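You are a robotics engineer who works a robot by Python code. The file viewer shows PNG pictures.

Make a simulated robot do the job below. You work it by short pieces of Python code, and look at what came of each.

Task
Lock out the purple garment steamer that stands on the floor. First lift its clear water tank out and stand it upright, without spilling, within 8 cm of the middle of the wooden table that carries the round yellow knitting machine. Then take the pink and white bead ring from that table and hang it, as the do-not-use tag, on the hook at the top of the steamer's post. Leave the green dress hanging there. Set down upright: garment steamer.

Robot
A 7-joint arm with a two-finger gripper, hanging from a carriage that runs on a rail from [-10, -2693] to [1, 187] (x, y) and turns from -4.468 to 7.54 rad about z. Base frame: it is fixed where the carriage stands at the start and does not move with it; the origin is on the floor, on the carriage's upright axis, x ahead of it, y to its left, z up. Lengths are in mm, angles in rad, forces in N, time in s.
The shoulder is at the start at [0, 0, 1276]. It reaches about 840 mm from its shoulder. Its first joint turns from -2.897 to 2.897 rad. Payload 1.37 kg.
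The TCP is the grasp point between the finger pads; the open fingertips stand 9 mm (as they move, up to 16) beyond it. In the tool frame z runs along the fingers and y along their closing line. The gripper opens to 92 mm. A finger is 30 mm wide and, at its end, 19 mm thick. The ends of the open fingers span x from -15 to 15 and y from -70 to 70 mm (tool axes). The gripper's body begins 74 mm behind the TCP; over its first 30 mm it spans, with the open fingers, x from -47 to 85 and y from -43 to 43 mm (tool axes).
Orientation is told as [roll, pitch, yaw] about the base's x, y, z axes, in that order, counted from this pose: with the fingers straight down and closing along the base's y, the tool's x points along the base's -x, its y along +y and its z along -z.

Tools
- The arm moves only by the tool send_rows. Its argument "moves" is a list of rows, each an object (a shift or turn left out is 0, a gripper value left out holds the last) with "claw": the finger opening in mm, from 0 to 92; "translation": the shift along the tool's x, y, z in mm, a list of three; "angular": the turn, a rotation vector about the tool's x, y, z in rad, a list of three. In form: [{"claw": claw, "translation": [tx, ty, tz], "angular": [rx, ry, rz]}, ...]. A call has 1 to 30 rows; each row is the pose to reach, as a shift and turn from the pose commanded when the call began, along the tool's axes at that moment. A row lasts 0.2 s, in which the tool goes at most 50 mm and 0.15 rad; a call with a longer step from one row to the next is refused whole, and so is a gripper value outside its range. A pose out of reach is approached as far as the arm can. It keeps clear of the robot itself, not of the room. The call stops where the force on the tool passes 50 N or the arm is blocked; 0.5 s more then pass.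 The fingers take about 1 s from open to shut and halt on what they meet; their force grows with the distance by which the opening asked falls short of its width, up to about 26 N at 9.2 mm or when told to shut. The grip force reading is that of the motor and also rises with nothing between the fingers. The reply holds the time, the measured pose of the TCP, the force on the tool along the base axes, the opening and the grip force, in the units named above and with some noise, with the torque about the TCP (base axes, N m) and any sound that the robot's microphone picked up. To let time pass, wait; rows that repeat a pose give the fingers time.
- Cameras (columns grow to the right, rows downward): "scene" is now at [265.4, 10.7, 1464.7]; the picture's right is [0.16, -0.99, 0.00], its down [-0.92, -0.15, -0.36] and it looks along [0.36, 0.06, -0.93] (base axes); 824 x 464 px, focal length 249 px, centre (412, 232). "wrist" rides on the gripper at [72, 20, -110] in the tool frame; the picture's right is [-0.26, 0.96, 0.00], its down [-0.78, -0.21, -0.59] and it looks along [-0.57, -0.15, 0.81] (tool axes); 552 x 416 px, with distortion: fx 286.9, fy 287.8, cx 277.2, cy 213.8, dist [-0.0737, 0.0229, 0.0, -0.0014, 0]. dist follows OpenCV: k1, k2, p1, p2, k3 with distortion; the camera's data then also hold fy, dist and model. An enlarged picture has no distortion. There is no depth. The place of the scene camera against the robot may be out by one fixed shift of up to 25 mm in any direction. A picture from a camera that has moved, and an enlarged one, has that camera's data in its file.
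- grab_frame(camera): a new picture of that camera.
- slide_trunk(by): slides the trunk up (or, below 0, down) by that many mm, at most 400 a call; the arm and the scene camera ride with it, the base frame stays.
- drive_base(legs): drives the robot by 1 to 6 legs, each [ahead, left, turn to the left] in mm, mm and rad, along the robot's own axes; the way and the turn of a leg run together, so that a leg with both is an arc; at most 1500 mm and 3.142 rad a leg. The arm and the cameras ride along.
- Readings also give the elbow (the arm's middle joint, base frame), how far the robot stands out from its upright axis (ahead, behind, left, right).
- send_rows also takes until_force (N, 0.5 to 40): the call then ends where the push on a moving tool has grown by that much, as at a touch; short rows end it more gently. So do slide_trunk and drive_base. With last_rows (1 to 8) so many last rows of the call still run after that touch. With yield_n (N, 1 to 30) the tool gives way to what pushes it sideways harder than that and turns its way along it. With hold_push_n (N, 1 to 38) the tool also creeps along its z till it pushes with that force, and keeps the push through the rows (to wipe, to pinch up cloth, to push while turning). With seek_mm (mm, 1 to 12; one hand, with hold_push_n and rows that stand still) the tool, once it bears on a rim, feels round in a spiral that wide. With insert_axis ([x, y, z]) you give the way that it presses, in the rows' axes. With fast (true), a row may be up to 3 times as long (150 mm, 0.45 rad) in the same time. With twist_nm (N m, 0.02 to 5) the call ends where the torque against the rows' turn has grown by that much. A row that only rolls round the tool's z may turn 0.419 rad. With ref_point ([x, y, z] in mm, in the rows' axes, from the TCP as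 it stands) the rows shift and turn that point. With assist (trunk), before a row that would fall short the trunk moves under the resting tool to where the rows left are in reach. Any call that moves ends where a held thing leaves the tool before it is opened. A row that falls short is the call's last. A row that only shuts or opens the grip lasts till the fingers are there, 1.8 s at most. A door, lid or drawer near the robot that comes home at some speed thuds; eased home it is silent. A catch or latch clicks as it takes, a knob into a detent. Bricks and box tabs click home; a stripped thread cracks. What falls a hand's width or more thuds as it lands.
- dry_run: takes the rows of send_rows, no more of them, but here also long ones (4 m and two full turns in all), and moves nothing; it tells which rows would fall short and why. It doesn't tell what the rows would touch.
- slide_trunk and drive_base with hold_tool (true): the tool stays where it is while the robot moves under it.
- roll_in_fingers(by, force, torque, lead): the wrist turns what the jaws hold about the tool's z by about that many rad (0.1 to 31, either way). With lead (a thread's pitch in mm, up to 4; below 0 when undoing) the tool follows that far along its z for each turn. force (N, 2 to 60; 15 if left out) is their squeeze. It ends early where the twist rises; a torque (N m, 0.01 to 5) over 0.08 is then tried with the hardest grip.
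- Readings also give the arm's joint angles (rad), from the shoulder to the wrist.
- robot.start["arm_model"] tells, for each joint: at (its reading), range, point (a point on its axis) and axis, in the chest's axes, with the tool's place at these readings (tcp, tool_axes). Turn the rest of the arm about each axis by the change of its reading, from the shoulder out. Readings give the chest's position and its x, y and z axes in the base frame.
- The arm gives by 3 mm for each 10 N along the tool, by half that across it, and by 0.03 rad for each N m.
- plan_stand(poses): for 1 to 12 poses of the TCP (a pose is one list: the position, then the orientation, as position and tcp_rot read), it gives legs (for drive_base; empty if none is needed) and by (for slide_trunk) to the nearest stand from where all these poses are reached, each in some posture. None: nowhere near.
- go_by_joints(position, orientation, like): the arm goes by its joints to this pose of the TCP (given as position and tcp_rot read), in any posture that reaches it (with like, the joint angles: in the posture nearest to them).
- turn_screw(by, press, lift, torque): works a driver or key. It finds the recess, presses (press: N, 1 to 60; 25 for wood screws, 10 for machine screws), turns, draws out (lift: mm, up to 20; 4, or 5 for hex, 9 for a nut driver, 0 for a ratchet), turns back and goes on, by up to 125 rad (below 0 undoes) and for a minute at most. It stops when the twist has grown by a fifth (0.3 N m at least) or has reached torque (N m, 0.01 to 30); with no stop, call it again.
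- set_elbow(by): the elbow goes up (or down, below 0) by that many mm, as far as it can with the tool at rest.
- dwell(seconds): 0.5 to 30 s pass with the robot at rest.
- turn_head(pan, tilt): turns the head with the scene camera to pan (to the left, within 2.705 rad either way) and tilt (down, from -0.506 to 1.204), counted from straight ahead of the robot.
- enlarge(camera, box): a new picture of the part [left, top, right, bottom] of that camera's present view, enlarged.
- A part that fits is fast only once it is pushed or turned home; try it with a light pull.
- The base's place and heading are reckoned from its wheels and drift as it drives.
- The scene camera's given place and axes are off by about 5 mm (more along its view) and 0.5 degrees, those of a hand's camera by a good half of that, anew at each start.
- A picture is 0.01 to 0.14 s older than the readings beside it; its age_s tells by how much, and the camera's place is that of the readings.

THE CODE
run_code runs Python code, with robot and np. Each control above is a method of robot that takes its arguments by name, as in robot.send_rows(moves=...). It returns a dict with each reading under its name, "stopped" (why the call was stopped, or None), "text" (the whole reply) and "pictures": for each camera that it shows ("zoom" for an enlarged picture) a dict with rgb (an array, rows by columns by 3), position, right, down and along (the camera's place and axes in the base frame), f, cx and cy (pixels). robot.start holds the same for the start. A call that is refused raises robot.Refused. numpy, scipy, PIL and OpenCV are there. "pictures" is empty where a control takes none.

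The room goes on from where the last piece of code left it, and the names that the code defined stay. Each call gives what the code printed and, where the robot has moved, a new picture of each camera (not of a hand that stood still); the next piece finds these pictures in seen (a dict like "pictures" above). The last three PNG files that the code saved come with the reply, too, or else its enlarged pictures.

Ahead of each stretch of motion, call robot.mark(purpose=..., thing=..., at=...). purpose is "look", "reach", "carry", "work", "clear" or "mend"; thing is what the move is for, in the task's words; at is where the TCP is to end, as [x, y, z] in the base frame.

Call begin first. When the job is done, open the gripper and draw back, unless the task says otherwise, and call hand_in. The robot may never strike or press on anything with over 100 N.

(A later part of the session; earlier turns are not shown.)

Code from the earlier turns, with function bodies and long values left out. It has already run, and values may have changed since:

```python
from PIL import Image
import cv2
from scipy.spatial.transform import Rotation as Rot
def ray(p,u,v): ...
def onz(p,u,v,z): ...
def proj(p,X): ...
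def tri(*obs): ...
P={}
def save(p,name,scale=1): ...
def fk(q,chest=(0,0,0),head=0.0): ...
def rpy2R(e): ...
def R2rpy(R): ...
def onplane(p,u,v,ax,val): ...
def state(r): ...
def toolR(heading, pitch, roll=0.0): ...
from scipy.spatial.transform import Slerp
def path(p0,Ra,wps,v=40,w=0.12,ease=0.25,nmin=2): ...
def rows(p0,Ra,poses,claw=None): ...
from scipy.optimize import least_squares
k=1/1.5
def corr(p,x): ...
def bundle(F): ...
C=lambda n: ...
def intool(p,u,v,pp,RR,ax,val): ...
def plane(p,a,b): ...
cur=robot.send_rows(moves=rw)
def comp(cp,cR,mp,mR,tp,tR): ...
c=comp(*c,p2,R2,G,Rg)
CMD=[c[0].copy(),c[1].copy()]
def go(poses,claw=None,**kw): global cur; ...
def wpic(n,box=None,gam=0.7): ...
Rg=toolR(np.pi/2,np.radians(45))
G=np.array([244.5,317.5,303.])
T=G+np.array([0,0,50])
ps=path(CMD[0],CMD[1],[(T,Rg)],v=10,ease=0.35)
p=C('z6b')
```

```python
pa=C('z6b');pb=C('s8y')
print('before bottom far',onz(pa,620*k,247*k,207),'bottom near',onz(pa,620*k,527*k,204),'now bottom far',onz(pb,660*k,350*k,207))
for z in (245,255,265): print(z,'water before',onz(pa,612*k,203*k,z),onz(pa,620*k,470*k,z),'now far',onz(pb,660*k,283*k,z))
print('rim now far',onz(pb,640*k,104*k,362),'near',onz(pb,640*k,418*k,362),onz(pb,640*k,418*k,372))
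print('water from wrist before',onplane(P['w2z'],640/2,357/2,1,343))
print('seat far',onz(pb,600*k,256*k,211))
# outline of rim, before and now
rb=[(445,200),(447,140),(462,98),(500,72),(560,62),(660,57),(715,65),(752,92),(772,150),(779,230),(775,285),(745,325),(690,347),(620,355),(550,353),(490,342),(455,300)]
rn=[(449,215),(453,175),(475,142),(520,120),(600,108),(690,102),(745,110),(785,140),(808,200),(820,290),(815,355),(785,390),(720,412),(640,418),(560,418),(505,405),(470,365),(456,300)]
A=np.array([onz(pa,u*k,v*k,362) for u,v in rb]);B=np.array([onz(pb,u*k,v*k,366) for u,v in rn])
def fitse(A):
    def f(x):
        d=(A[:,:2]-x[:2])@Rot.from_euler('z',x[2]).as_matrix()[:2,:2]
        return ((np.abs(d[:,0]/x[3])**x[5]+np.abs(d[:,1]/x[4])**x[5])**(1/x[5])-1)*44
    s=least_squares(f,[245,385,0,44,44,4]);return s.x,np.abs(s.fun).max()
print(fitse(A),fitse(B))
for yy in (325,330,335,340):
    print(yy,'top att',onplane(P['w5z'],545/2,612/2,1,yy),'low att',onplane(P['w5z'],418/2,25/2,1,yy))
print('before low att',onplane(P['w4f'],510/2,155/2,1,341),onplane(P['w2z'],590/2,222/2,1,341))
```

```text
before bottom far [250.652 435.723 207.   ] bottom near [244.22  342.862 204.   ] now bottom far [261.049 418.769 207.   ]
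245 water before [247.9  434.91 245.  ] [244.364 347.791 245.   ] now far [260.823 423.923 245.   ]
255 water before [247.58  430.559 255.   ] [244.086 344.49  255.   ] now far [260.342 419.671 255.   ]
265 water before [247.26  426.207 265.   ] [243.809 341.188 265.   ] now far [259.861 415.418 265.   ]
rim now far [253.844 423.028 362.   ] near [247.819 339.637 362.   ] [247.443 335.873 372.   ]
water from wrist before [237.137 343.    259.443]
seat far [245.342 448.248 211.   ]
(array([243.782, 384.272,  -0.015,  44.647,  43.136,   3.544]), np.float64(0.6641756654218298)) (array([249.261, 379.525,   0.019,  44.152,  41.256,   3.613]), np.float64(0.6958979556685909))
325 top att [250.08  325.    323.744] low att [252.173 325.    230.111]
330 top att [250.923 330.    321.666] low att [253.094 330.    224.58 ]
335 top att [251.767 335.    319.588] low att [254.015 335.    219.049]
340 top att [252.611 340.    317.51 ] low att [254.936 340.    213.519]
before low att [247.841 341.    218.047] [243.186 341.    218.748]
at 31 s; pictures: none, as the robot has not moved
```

```python
print('hem L',tri((C('s0'),258,365),(C('s6'),346,151)),'hem R',tri((C('s0'),300,232),(C('s6'),557,138)))
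print('hem mid',onplane(C('s6'),450,144,1,380),onplane(C('s6'),490,132,1,380))
lean=np.radians(15)
zt=np.array([np.sin(lean),0,-np.cos(lean)]);yt=np.array([-np.cos(lean),0,-np.sin(lean)])
Rlev=np.c_[np.cross(yt,zt),yt,zt]
Rt=Rot.from_euler('x',-5,degrees=True).as_matrix()
Rw=Rt@Rlev
rimL=np.array([203,379.5,366.])
up=Rt[:,2]
Gw=rimL-60*up-12*Rw[:,2]
above=Gw+up*90
print(Gw,above,R2rpy(Rw))
mid=Slerp([0,1],Rot.from_matrix([CMD[1],Rw]))(0.4).as_matrix()
ps=path(CMD[0],CMD[1],[((232,312,400),mid),(above,Rw)],v=25,w=0.1)
print(len(ps),robot.dry_run(moves=rows(CMD[0],CMD[1],ps+[(Gw,Rw),(Gw+[0,0,50],Rlev),(Gw+[30,-250,80],Rlev)]))['text'])
for pp,RR in ps: print(pp, [np.round(pp+RR@np.array([xx,yy,16])) for xx,yy in ((-15,0),(15,0))])
```

```text
hem L (array([142.216, 350.233, 801.303]), [1.4, 1.4]) hem R (array([485.783, 378.385, 776.276]), [3.3, 3.3])
hem mid [305.186 380.    776.048] [365.449 380.    796.847]
[199.894 375.281 317.775] [199.894 383.125 407.433] [-0.262  0.087  1.571]
13 every row is in reach
[243.947 317.575 355.272] [array([244., 339., 354.]), array([244., 318., 333.])]
[242.82  315.75  362.918] [array([243., 338., 361.]), array([243., 315., 341.])]
[240.701 313.678 375.16 ] [array([241., 335., 372.]), array([241., 312., 353.])]
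[237.568 312.372 388.642] [array([238., 334., 383.]), array([239., 308., 367.])]
[233.996 312.015 397.751] [array([235., 333., 391.]), array([236., 306., 377.])]
[230.038 312.623 401.129] [array([231., 333., 392.]), array([232., 305., 381.])]
[225.545 317.653 403.197] [array([227., 337., 393.]), array([228., 308., 384.])]
[220.508 327.158 404.878] [array([223., 345., 393.]), array([224., 316., 386.])]
[214.954 340.457 406.152] [array([218., 357., 392.]), array([218., 328., 389.])]
[208.974 356.688 406.993] [array([212., 372., 392.]), array([213., 342., 391.])]
[204.025 370.944 407.345] [array([208., 385., 391.]), array([208., 355., 392.])]
[200.935 380.041 407.427] [array([205., 394., 391.]), array([205., 364., 393.])]
[199.894 383.125 407.433] [array([204., 397., 391.]), array([204., 367., 393.])]
at 31 s; pictures: scene, wrist
```

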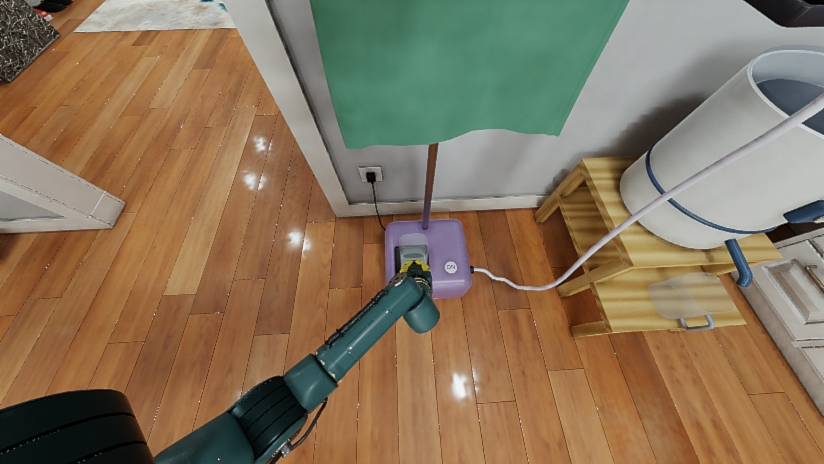

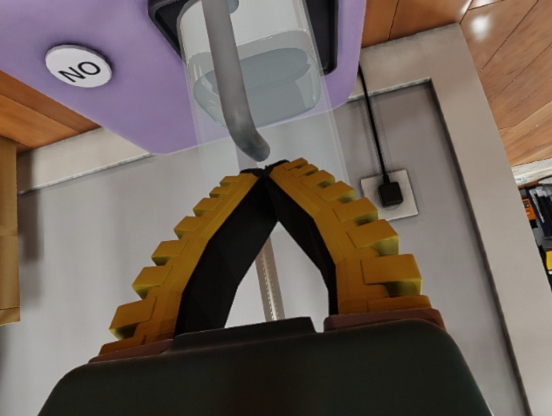

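```python
robot.mark(purpose='mend',thing='clear water tank (new grip on its side wall)',at=Gw.tolist())
m1=Slerp([0,1],Rot.from_matrix([CMD[1],Rw]))
ps=path(CMD[0],CMD[1],[((240,303,378),m1(0.15).as_matrix()),((230,318,410),m1(0.45).as_matrix()),(above+[0,0,3],Rw)],v=25,w=0.1,ease=0.3)
go(ps+[ps[-1]],claw=np.clip(np.linspace(-10,80,len(ps)+1),0,55))
wpic('w6',gam=0.8)
P['s9z']=robot.enlarge(camera='scene', box=[370,215,460,300])['pictures']['zoom'];save(P['s9z'],'s9z')
```

```text
time_s: 31.2
position: [244.7, 318.4, 354.2]
tcp_rot: [0.003, -0.786, 1.567]
contact_force: [-0.2, -0.5, -0.1]
wrist_torque: [-0.02, -0.01, -0.02]
opening: 0.0
gripper_force: 17.0
joint angles: [-0.738, -0.6, 1.025, 1.031, 0.681, -0.983, -1.079]
elbow: [5.1, 4.6, 615.3]
joints allow a turn about the tool's z of: [4.189, -1.92]
trunk travel left (down, up): [-72.0, 588.0]
robot x, y, heading: [-0.4, 1.2, 0.001]
stands out: [316.0, 148.0, 339.0, 141.0]
chest position: [-1.3, -0.1, 874.1]
chest axes: [[1.0, 0.0, 0.0001], [0.0, 1.0, 0.0002], [-0.0001, -0.0002, 1.0]]
head pan, tilt: [1.497, 1.101]
stopped in row 2: the held thing left the tool; the commanded pose is now the measured one
at 31 s; pictures: scene, wrist, w6.png, s9z.png
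```

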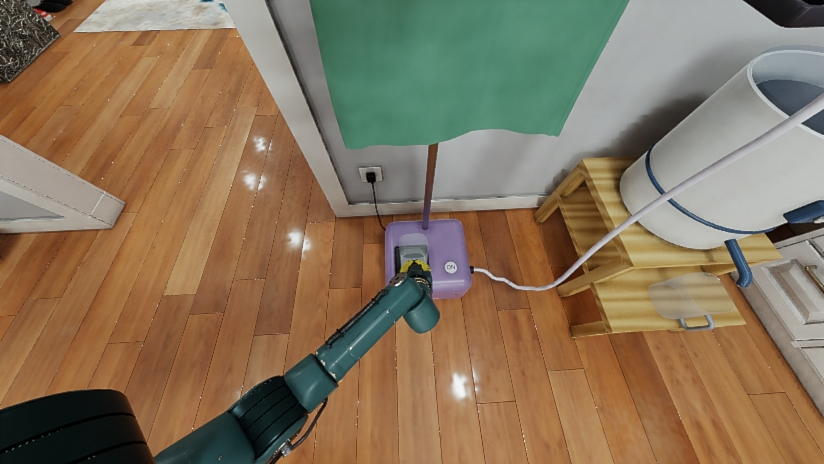

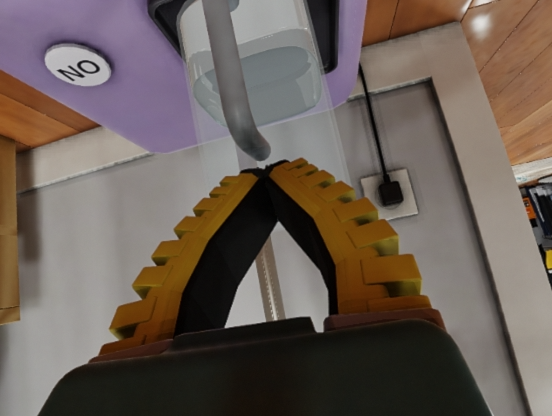

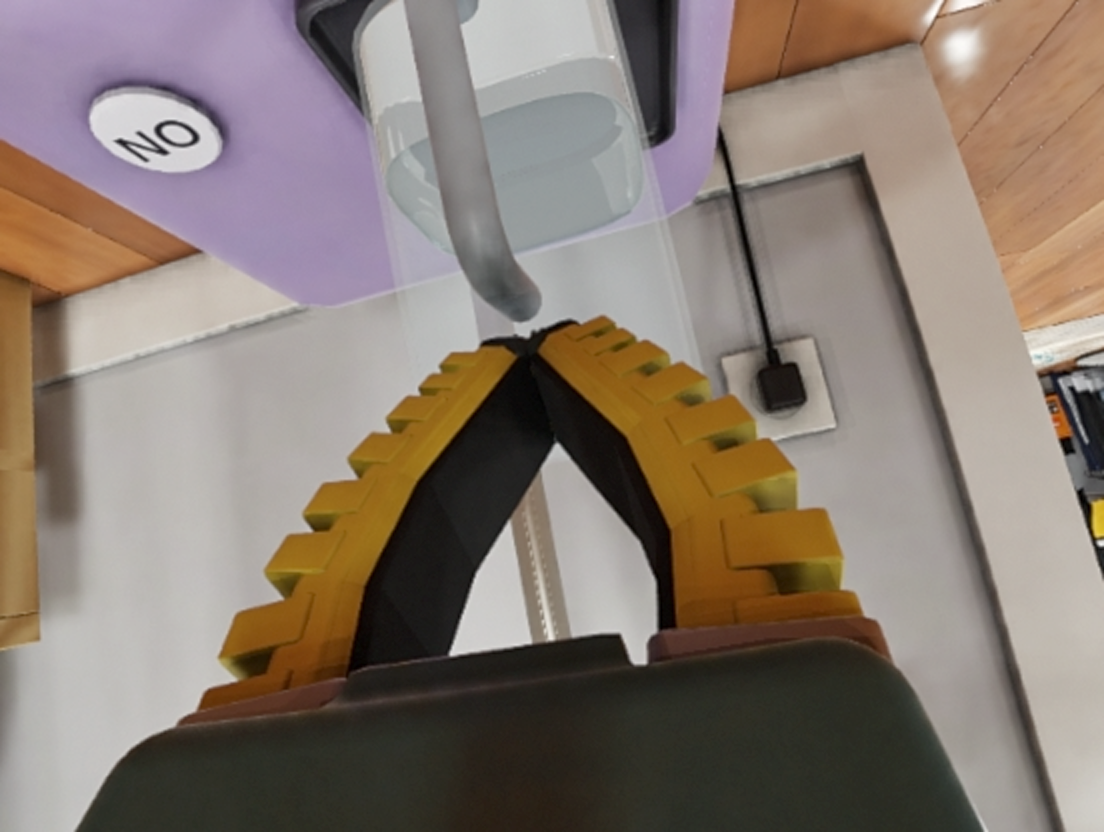

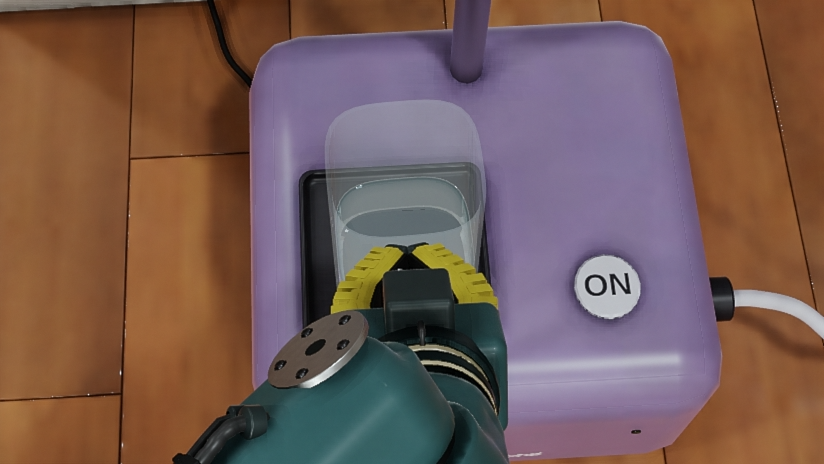

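```python
m1=Slerp([0,1],Rot.from_matrix([CMD[1],Rw]))
ps=path(CMD[0],CMD[1],[((240,303,378),m1(0.15).as_matrix()),((230,318,410),m1(0.45).as_matrix()),(above+[0,0,3],Rw)],v=25,w=0.1,ease=0.3)
go(ps,claw=np.clip(np.linspace(10,80,len(ps)),0,55))
wpic('w6',gam=0.8)
P['s9z']=robot.enlarge(camera='scene', box=[370,215,460,300])['pictures']['zoom'];save(P['s9z'],'s9z')
```

```text
time_s: 34.3
position: [199.6, 382.3, 410.9]
tcp_rot: [-0.258, 0.091, 1.572]
contact_force: [1.0, 0.0, -0.1]
wrist_torque: [0.04, -0.01, -0.02]
opening: 55.9
gripper_force: 2.0
joint angles: [-1.367, -0.096, 1.038, 0.59, -0.272, -1.566, -0.211]
elbow: [26.6, 130.7, 655.7]
joints allow a turn about the tool's z of: [3.142, -2.793]
trunk travel left (down, up): [-72.0, 588.0]
robot x, y, heading: [-0.4, 1.2, 0.001]
stands out: [315.0, 94.0, 450.0, 94.0]
chest position: [-1.4, -0.4, 874.1]
chest axes: [[1.0, 0.0, 0.0], [0.0, 1.0, -0.0001], [0.0, 0.0001, 1.0]]
head pan, tilt: [1.497, 1.101]
at 34 s; pictures: scene, wrist, w6.png, s9z.png
```

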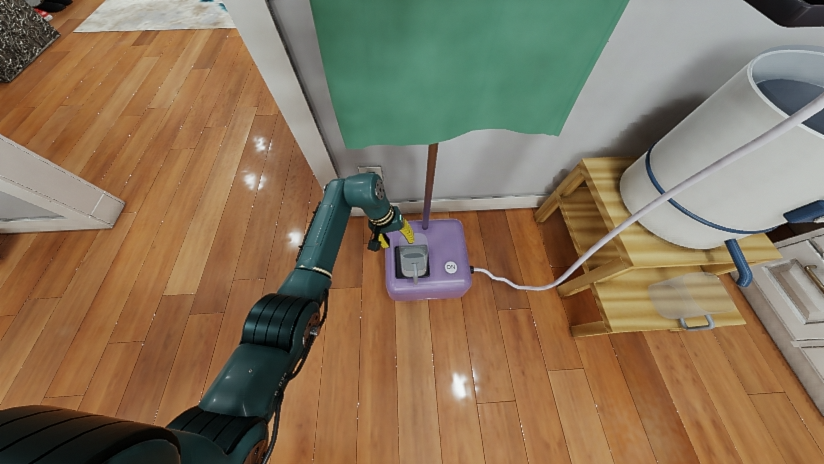

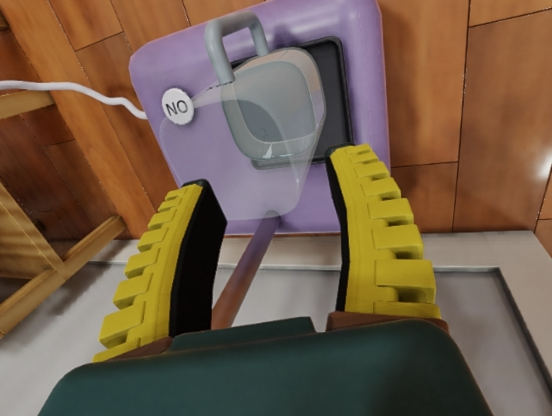

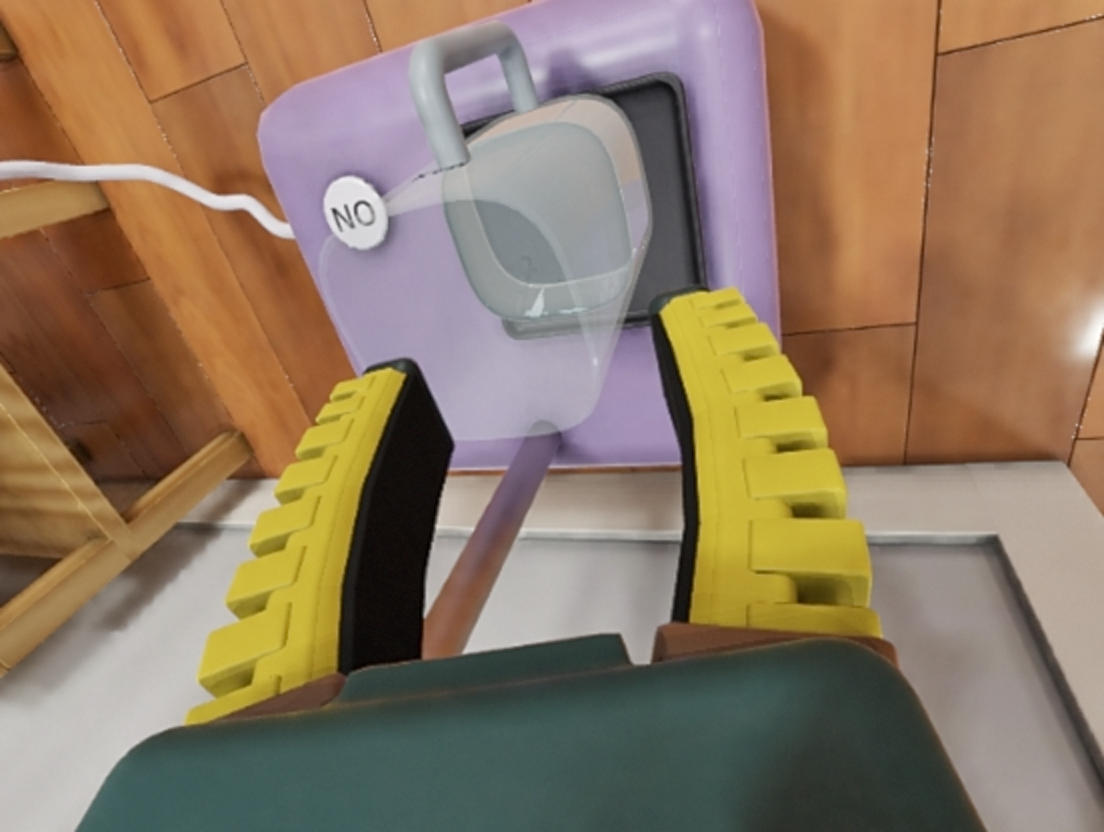

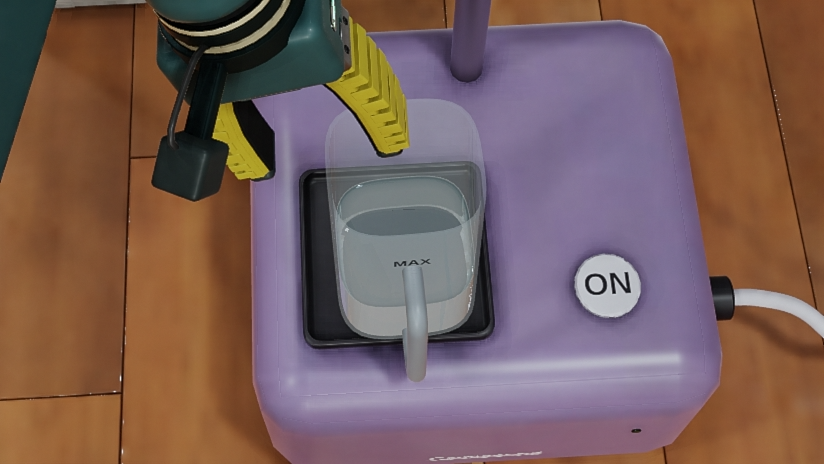

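```python
p6,R6=state(cur)
wpic('w6z',[140,0,350,240],0.9)
def se(a,b,n,t): return np.c_[a*np.sign(np.cos(t))*np.abs(np.cos(t))**(2/n),b*np.sign(np.sin(t))*np.abs(np.sin(t))**(2/n)]
tt=np.linspace(0,2*np.pi,400)
def tank(x):
    R=Rot.from_rotvec(np.radians(x[3:6])).as_matrix()
    rim=np.c_[se(44.4,43.3,3.55,tt),np.zeros(400)]@R.T+x[:3]
    bot=np.c_[se(43.5,42.5,3.55,tt),np.full(400,-158.)]@R.T+x[:3]
    return rim,bot,R@np.array([0,-43.5,-49.6])+x[:3],R@np.array([0,-43,-143.5])+x[:3],R@np.array([0,-43.7,-38.5])+x[:3]
obs_rim=[(C('s8y'),[(u*k,v*k) for u,v in rn]),(P['w6'],[(u/2,v/2) for u,v in [(320,270),(335,315),(355,360),(480,440),(540,434),(580,422),(598,390),(420,207),(470,201)]])]
def res(x):
    rim,bot,ta,la,mx=tank(x);o=[]
    for p,pts in obs_rim:
        U=np.array([proj(p,X) for X in rim]);sc=np.linalg.norm(x[:3]-p['position'])/p['f']
        o+=[np.min(np.linalg.norm(U-np.array(q),axis=1))*sc for q in pts]
    for p,X,q in [(P['w6'],ta,(455/2,158/2)),(P['w6'],la,(526/2,106/2)),(C('s9z'),mx,(412,262)),(P['w5z'],ta,(545/2,612/2)),(P['w5z'],la,(418/2,25/2))]:
        o+=list((proj(p,X)-q)*np.linalg.norm(X-p['position'])/p['f']*2)
    return np.array(o)
s=least_squares(res,[249,379.5,366,-5,0,1],diff_step=1e-3,x_scale=1);print(s.x,np.round(s.fun,1))
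TK=s.x
im=cv2.resize(np.array(P['w6']['rgb'],np.uint8),None,fx=2,fy=2)
for L in tank(TK)[:2]:
    for X in L[::5]:
        u,v=proj(P['w6'],X)*2;cv2.circle(im,(int(u),int(v)),2,(255,0,0),-1)
Image.fromarray(im).save('ov.png')
```

```text
[248.523 379.921 367.05   -5.384  -0.992   1.255] [ 0.6  0.2  0.4  0.7  1.2  0.7  0.6  0.3  0.5  0.2  1.1  1.3  1.3  0.5
  0.5  0.6  1.2  1.2  5.1  5.6  4.3  2.1  2.1  0.9  0.8  1.5  1.9 -0.2
  2.7  1.1  3.7  0.1  2.1  2.1  1.3 -1.7 -7. ]
at 34 s; pictures: w6z.png, ov.png
```

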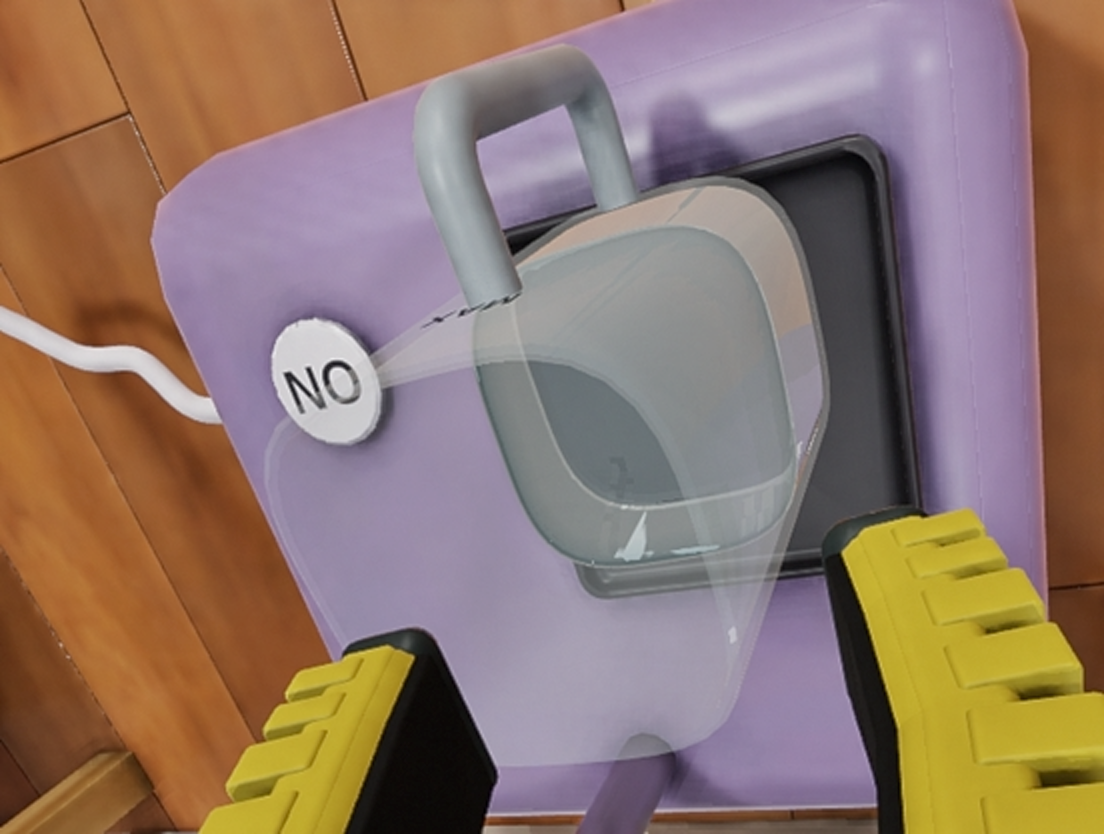

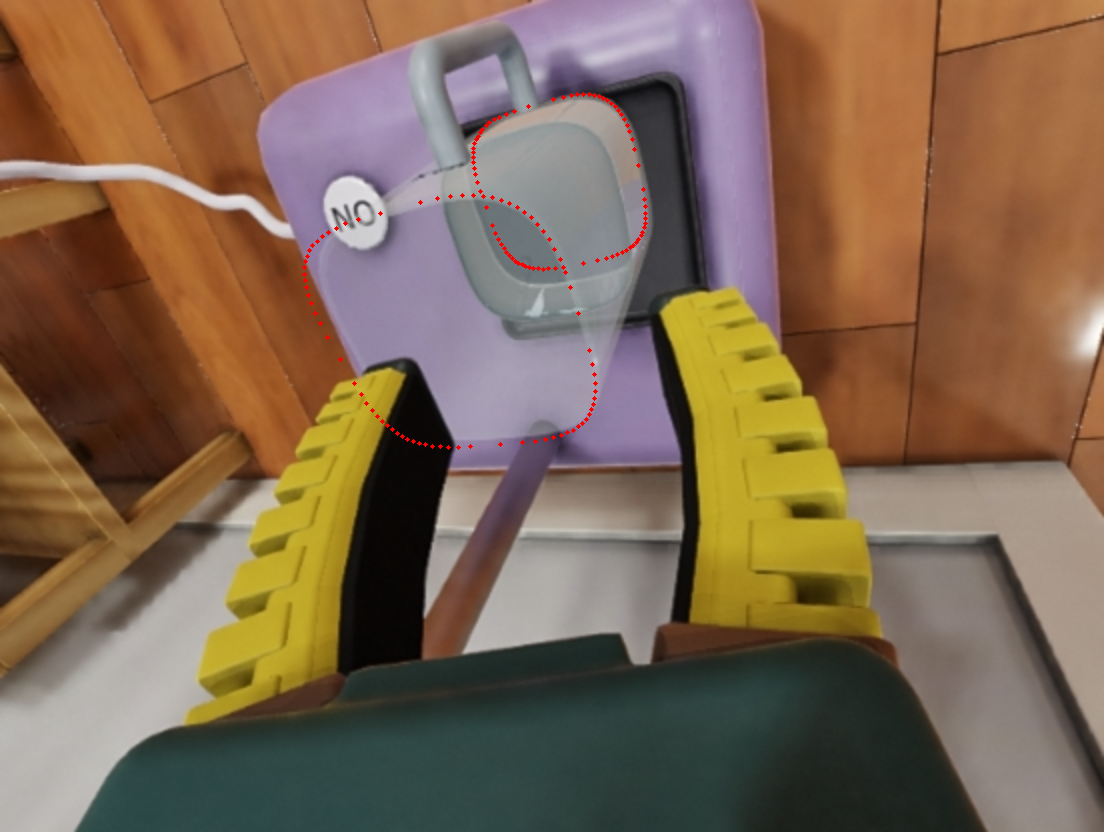

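```python
Gw=np.array([200.2,375,314.])
robot.mark(purpose='reach',thing='clear water tank (side wall)',at=Gw.tolist())
ps=path(CMD[0],CMD[1],[(Gw,Rw)],v=20)
go(ps,until_force=6)
wpic('w7',gam=0.8)
P['s10z']=robot.enlarge(camera='scene', box=[370,215,460,300])['pictures']['zoom'];save(P['s10z'],'s10z')
```

```text
time_s: 38.7
position: [201.1, 374.5, 312.6]
tcp_rot: [-0.258, 0.091, 1.572]
contact_force: [-0.6, -0.4, -0.7]
wrist_torque: [0.01, -0.01, 0.01]
opening: 55.9
gripper_force: 1.7
joint angles: [-1.36, 0.04, 0.766, 0.452, -0.283, -1.302, -0.141]
elbow: [28.5, 140.2, 633.2]
joints allow a turn about the tool's z of: [3.142, -2.793]
trunk travel left (down, up): [-72.0, 588.0]
robot x, y, heading: [-0.4, 1.2, 0.001]
stands out: [315.0, 94.0, 440.0, 94.0]
chest position: [-1.4, -0.3, 874.1]
chest axes: [[1.0, 0.0, 0.0], [0.0, 1.0, 0.0], [0.0, 0.0, 1.0]]
head pan, tilt: [1.497, 1.101]
at 39 s; pictures: scene, wrist, w7.png, s10z.png
```

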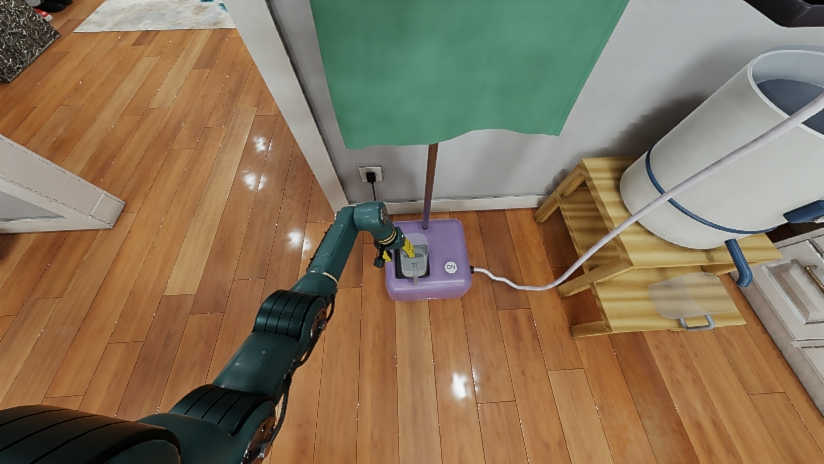

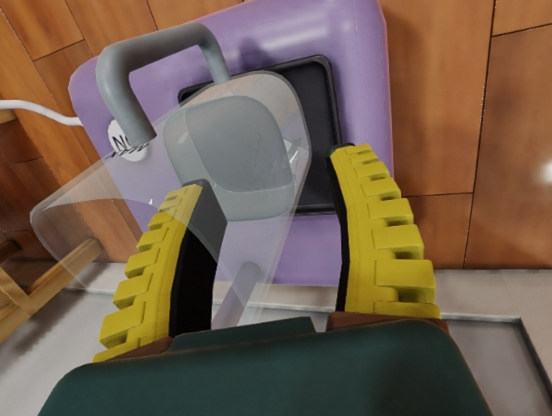

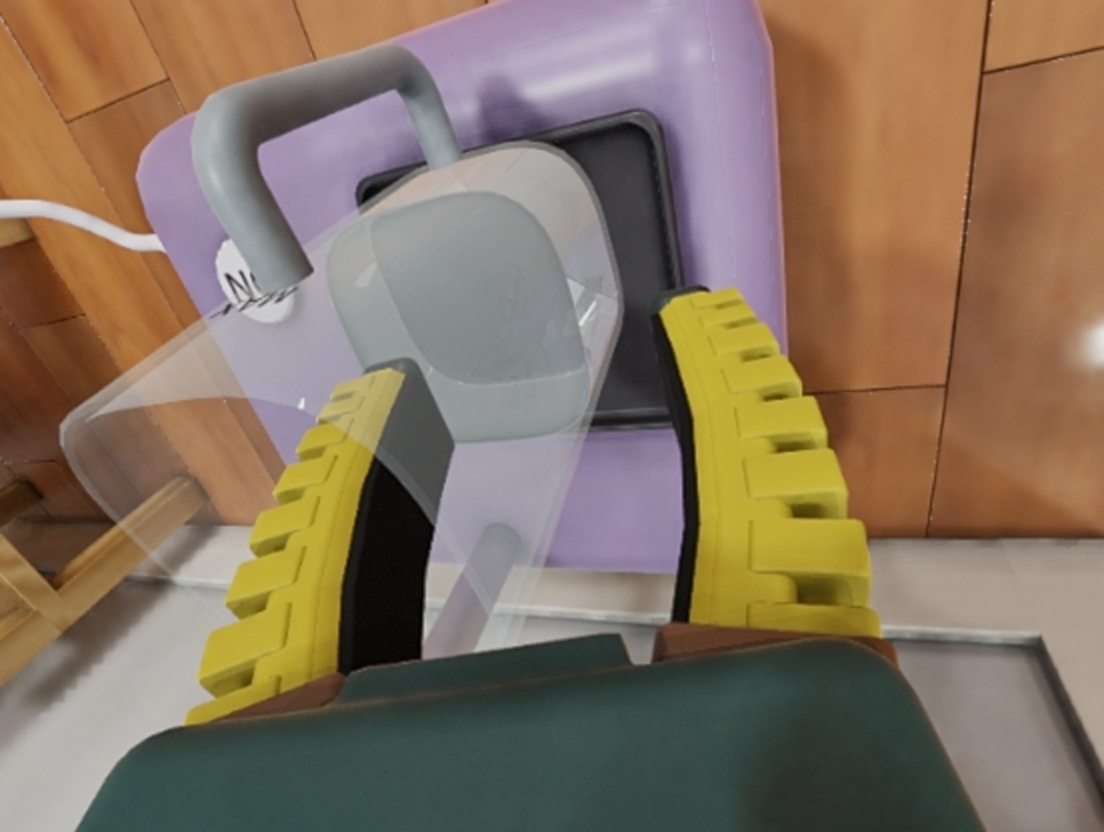

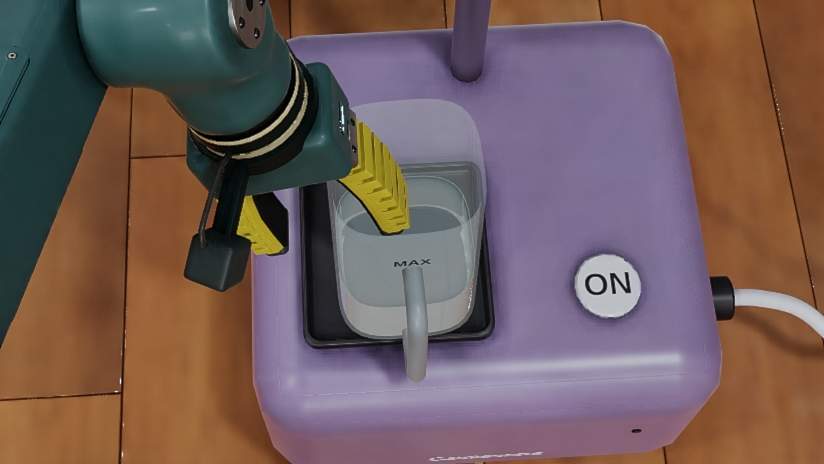

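```python
go([(CMD[0].copy(),CMD[1].copy())],claw=0)
wpic('w8',gam=0.8)
P['s11z']=robot.enlarge(camera='scene', box=[370,215,460,300])['pictures']['zoom'];save(P['s11z'],'s11z')
```

```text
time_s: 39.6
position: [200.9, 374.9, 312.9]
tcp_rot: [-0.255, 0.09, 1.572]
contact_force: [-0.1, -0.2, 1.3]
mean force: [-0.19, 0.08, 0.54]
wrist_torque: [0.0, 0.05, 0.05]
opening: 0.0
gripper_force: 22.0
joint angles: [-1.36, 0.042, 0.766, 0.452, -0.281, -1.302, -0.143]
elbow: [29.5, 141.0, 636.0]
joints allow a turn about the tool's z of: [3.142, -2.793]
trunk travel left (down, up): [-72.0, 588.0]
robot x, y, heading: [-0.4, 1.2, 0.001]
stands out: [315.0, 94.0, 441.0, 94.0]
chest position: [-1.5, -0.2, 874.2]
chest axes: [[1.0, 0.0, 0.0], [0.0, 1.0, 0.0001], [0.0, -0.0001, 1.0]]
head pan, tilt: [1.497, 1.101]
at 40 s; pictures: scene, wrist, w8.png, s11z.png
```

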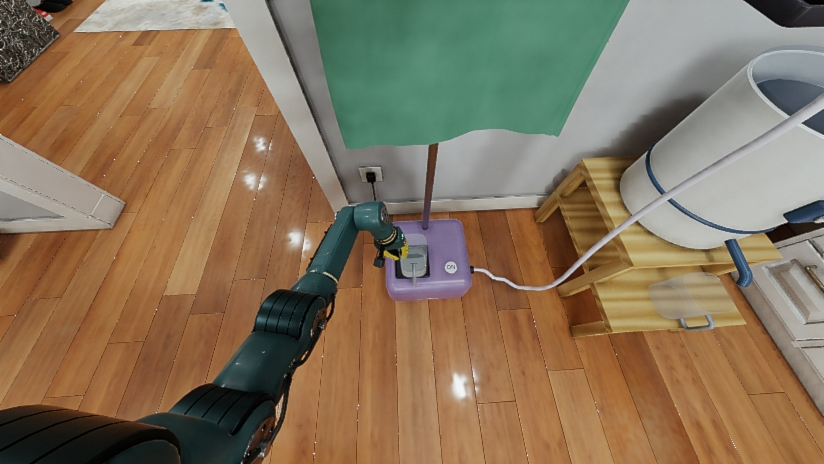

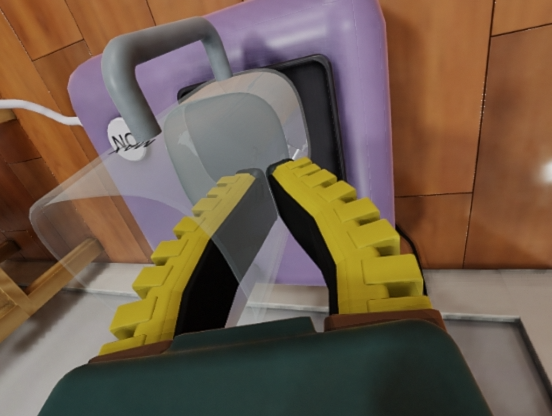

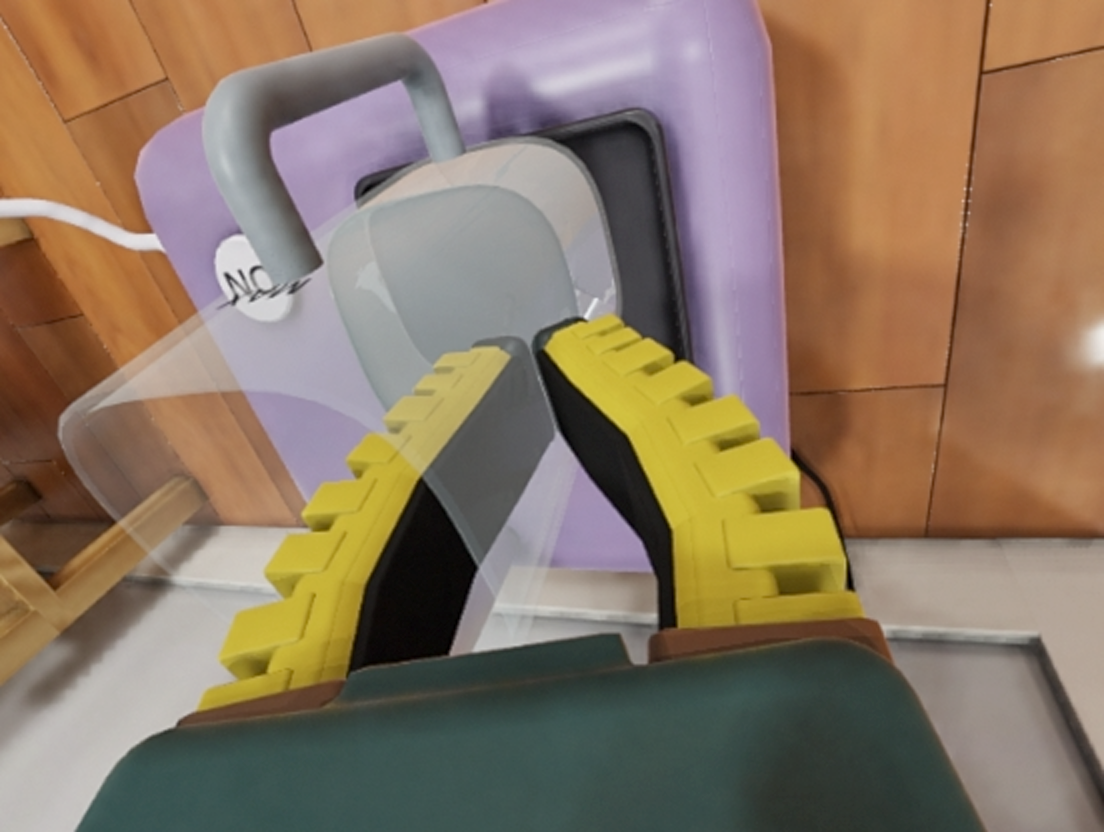

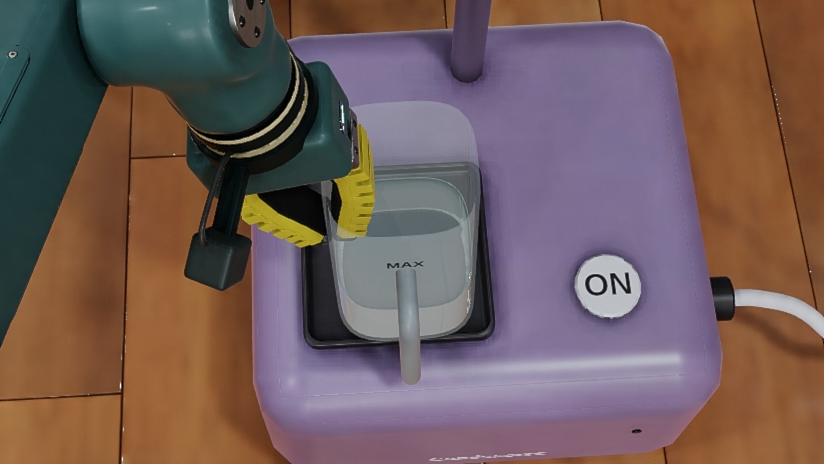

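```python
T=Gw+np.array([0,0,22])
robot.mark(purpose='carry',thing='clear water tank',at=T.tolist())
ps=path(CMD[0],CMD[1],[(T,Rlev)],v=6,w=0.025,ease=0.3)
go(ps+[ps[-1]]*2)
wpic('w9',gam=0.8)
P['s12z']=robot.enlarge(camera='scene', box=[370,215,460,300])['pictures']['zoom'];save(P['s12z'],'s12z')
```

```text
time_s: 41.3
position: [200.6, 374.1, 335.0]
tcp_rot: [-0.257, 0.006, 1.567]
contact_force: [-0.4, -1.1, -5.8]
mean force: [-0.09, 0.35, -4.92]
wrist_torque: [0.01, 0.14, -0.01]
opening: 0.0
gripper_force: 21.8
joint angles: [-1.349, -0.108, 0.888, 0.574, -0.26, -1.311, -0.155]
elbow: [26.2, 112.4, 632.8]
joints allow a turn about the tool's z of: [3.142, -2.793]
trunk travel left (down, up): [-72.0, 588.0]
robot x, y, heading: [-0.4, 1.2, 0.001]
stands out: [315.0, 94.0, 423.0, 95.0]
chest position: [-1.5, -0.4, 874.1]
chest axes: [[1.0, 0.0, -0.0001], [0.0, 1.0, -0.0001], [0.0001, 0.0001, 1.0]]
head pan, tilt: [1.497, 1.101]
at 41 s; pictures: scene, wrist, w9.png, s12z.png
```

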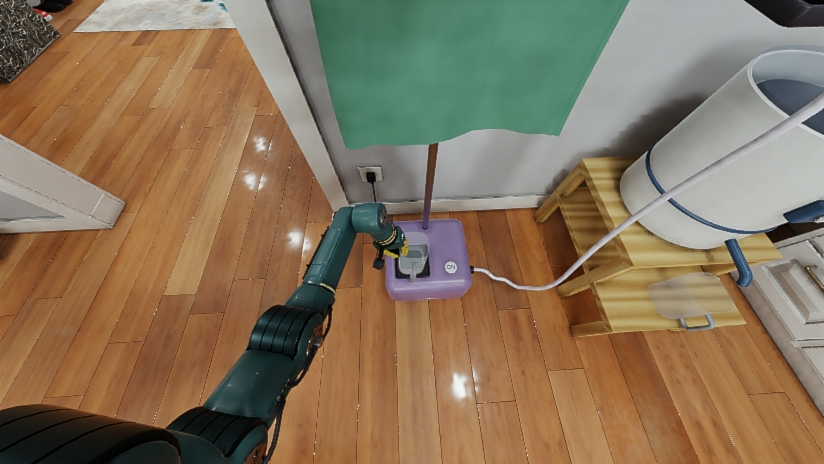

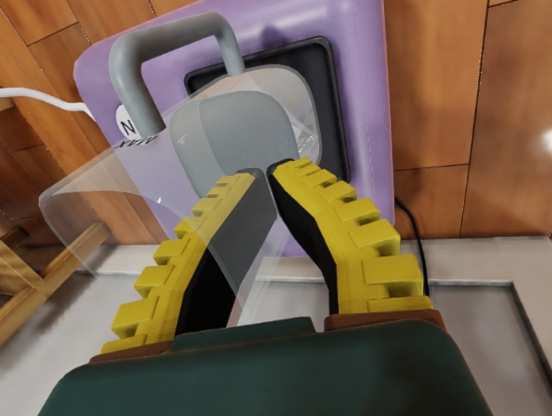

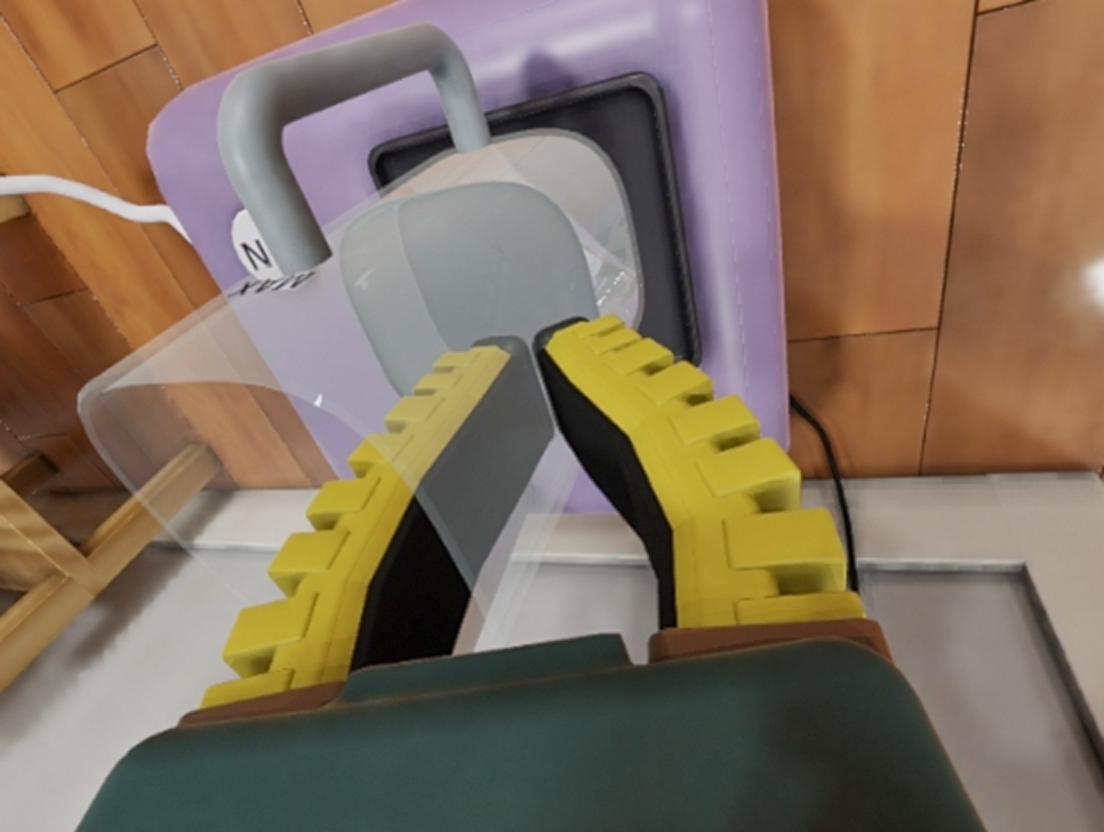

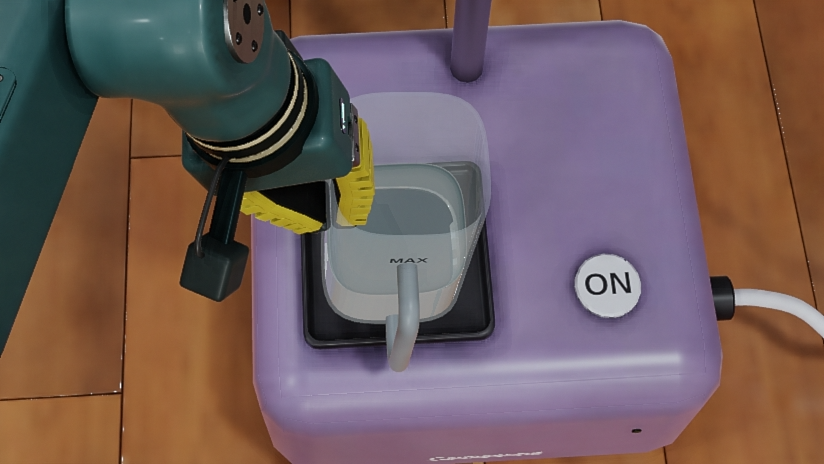

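```python
wpic('w9z',[20,0,350,330],0.8)
r=robot.dwell(seconds=1.5);print(r['text'])
wpic('w10',gam=0.8)
wpic('w10z',[20,0,350,330],0.8)
def shift(a,b,box):
    A=cv2.cvtColor(np.array(a['rgb'],np.uint8),cv2.COLOR_RGB2GRAY).astype(np.float32);B=cv2.cvtColor(np.array(b['rgb'],np.uint8),cv2.COLOR_RGB2GRAY).astype(np.float32)
    l,t,rr,bb=box;return np.round(cv2.phaseCorrelate(A[t:bb,l:rr].copy(),B[t:bb,l:rr].copy(),cv2.createHanningWindow((rr-l,bb-t),cv2.CV_32F))[0],2)
print(shift(P['w9'],P['w10'],(110,110,180,160)),shift(P['w9'],P['w10'],(180,5,250,80)),shift(P['w9'],P['w10'],(20,170,90,230)))
P['s13z']=robot.enlarge(camera='scene', box=[385,225,440,290])['pictures']['zoom'];save(P['s13z'],'s13z',1.5)
```

```text
time_s: 42.8
position: [200.5, 374.0, 334.8]
tcp_rot: [-0.257, 0.006, 1.568]
contact_force: [0.6, -0.3, -5.1]
mean force: [-0.1, 0.23, -4.77]
wrist_torque: [-0.03, 0.21, 0.03]
opening: 0.0
gripper_force: 22.5
joint angles: [-1.349, -0.108, 0.888, 0.574, -0.26, -1.311, -0.155]
elbow: [26.2, 112.4, 632.8]
trunk travel left (down, up): [-72.0, 588.0]
robot x, y, heading: [-0.4, 1.2, 0.001]
stands out: [315.0, 94.0, 423.0, 95.0]
chest position: [-1.6, -0.5, 874.1]
chest axes: [[1.0, 0.0, -0.0001], [0.0, 1.0, -0.0002], [0.0001, 0.0002, 1.0]]
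head pan, tilt: [1.497, 1.101]
[-0.2   0.04] [-0.05  0.34] [0.03 0.2 ]
at 43 s; pictures: scene, wrist, w10.png, w10z.png, s13z.png
```

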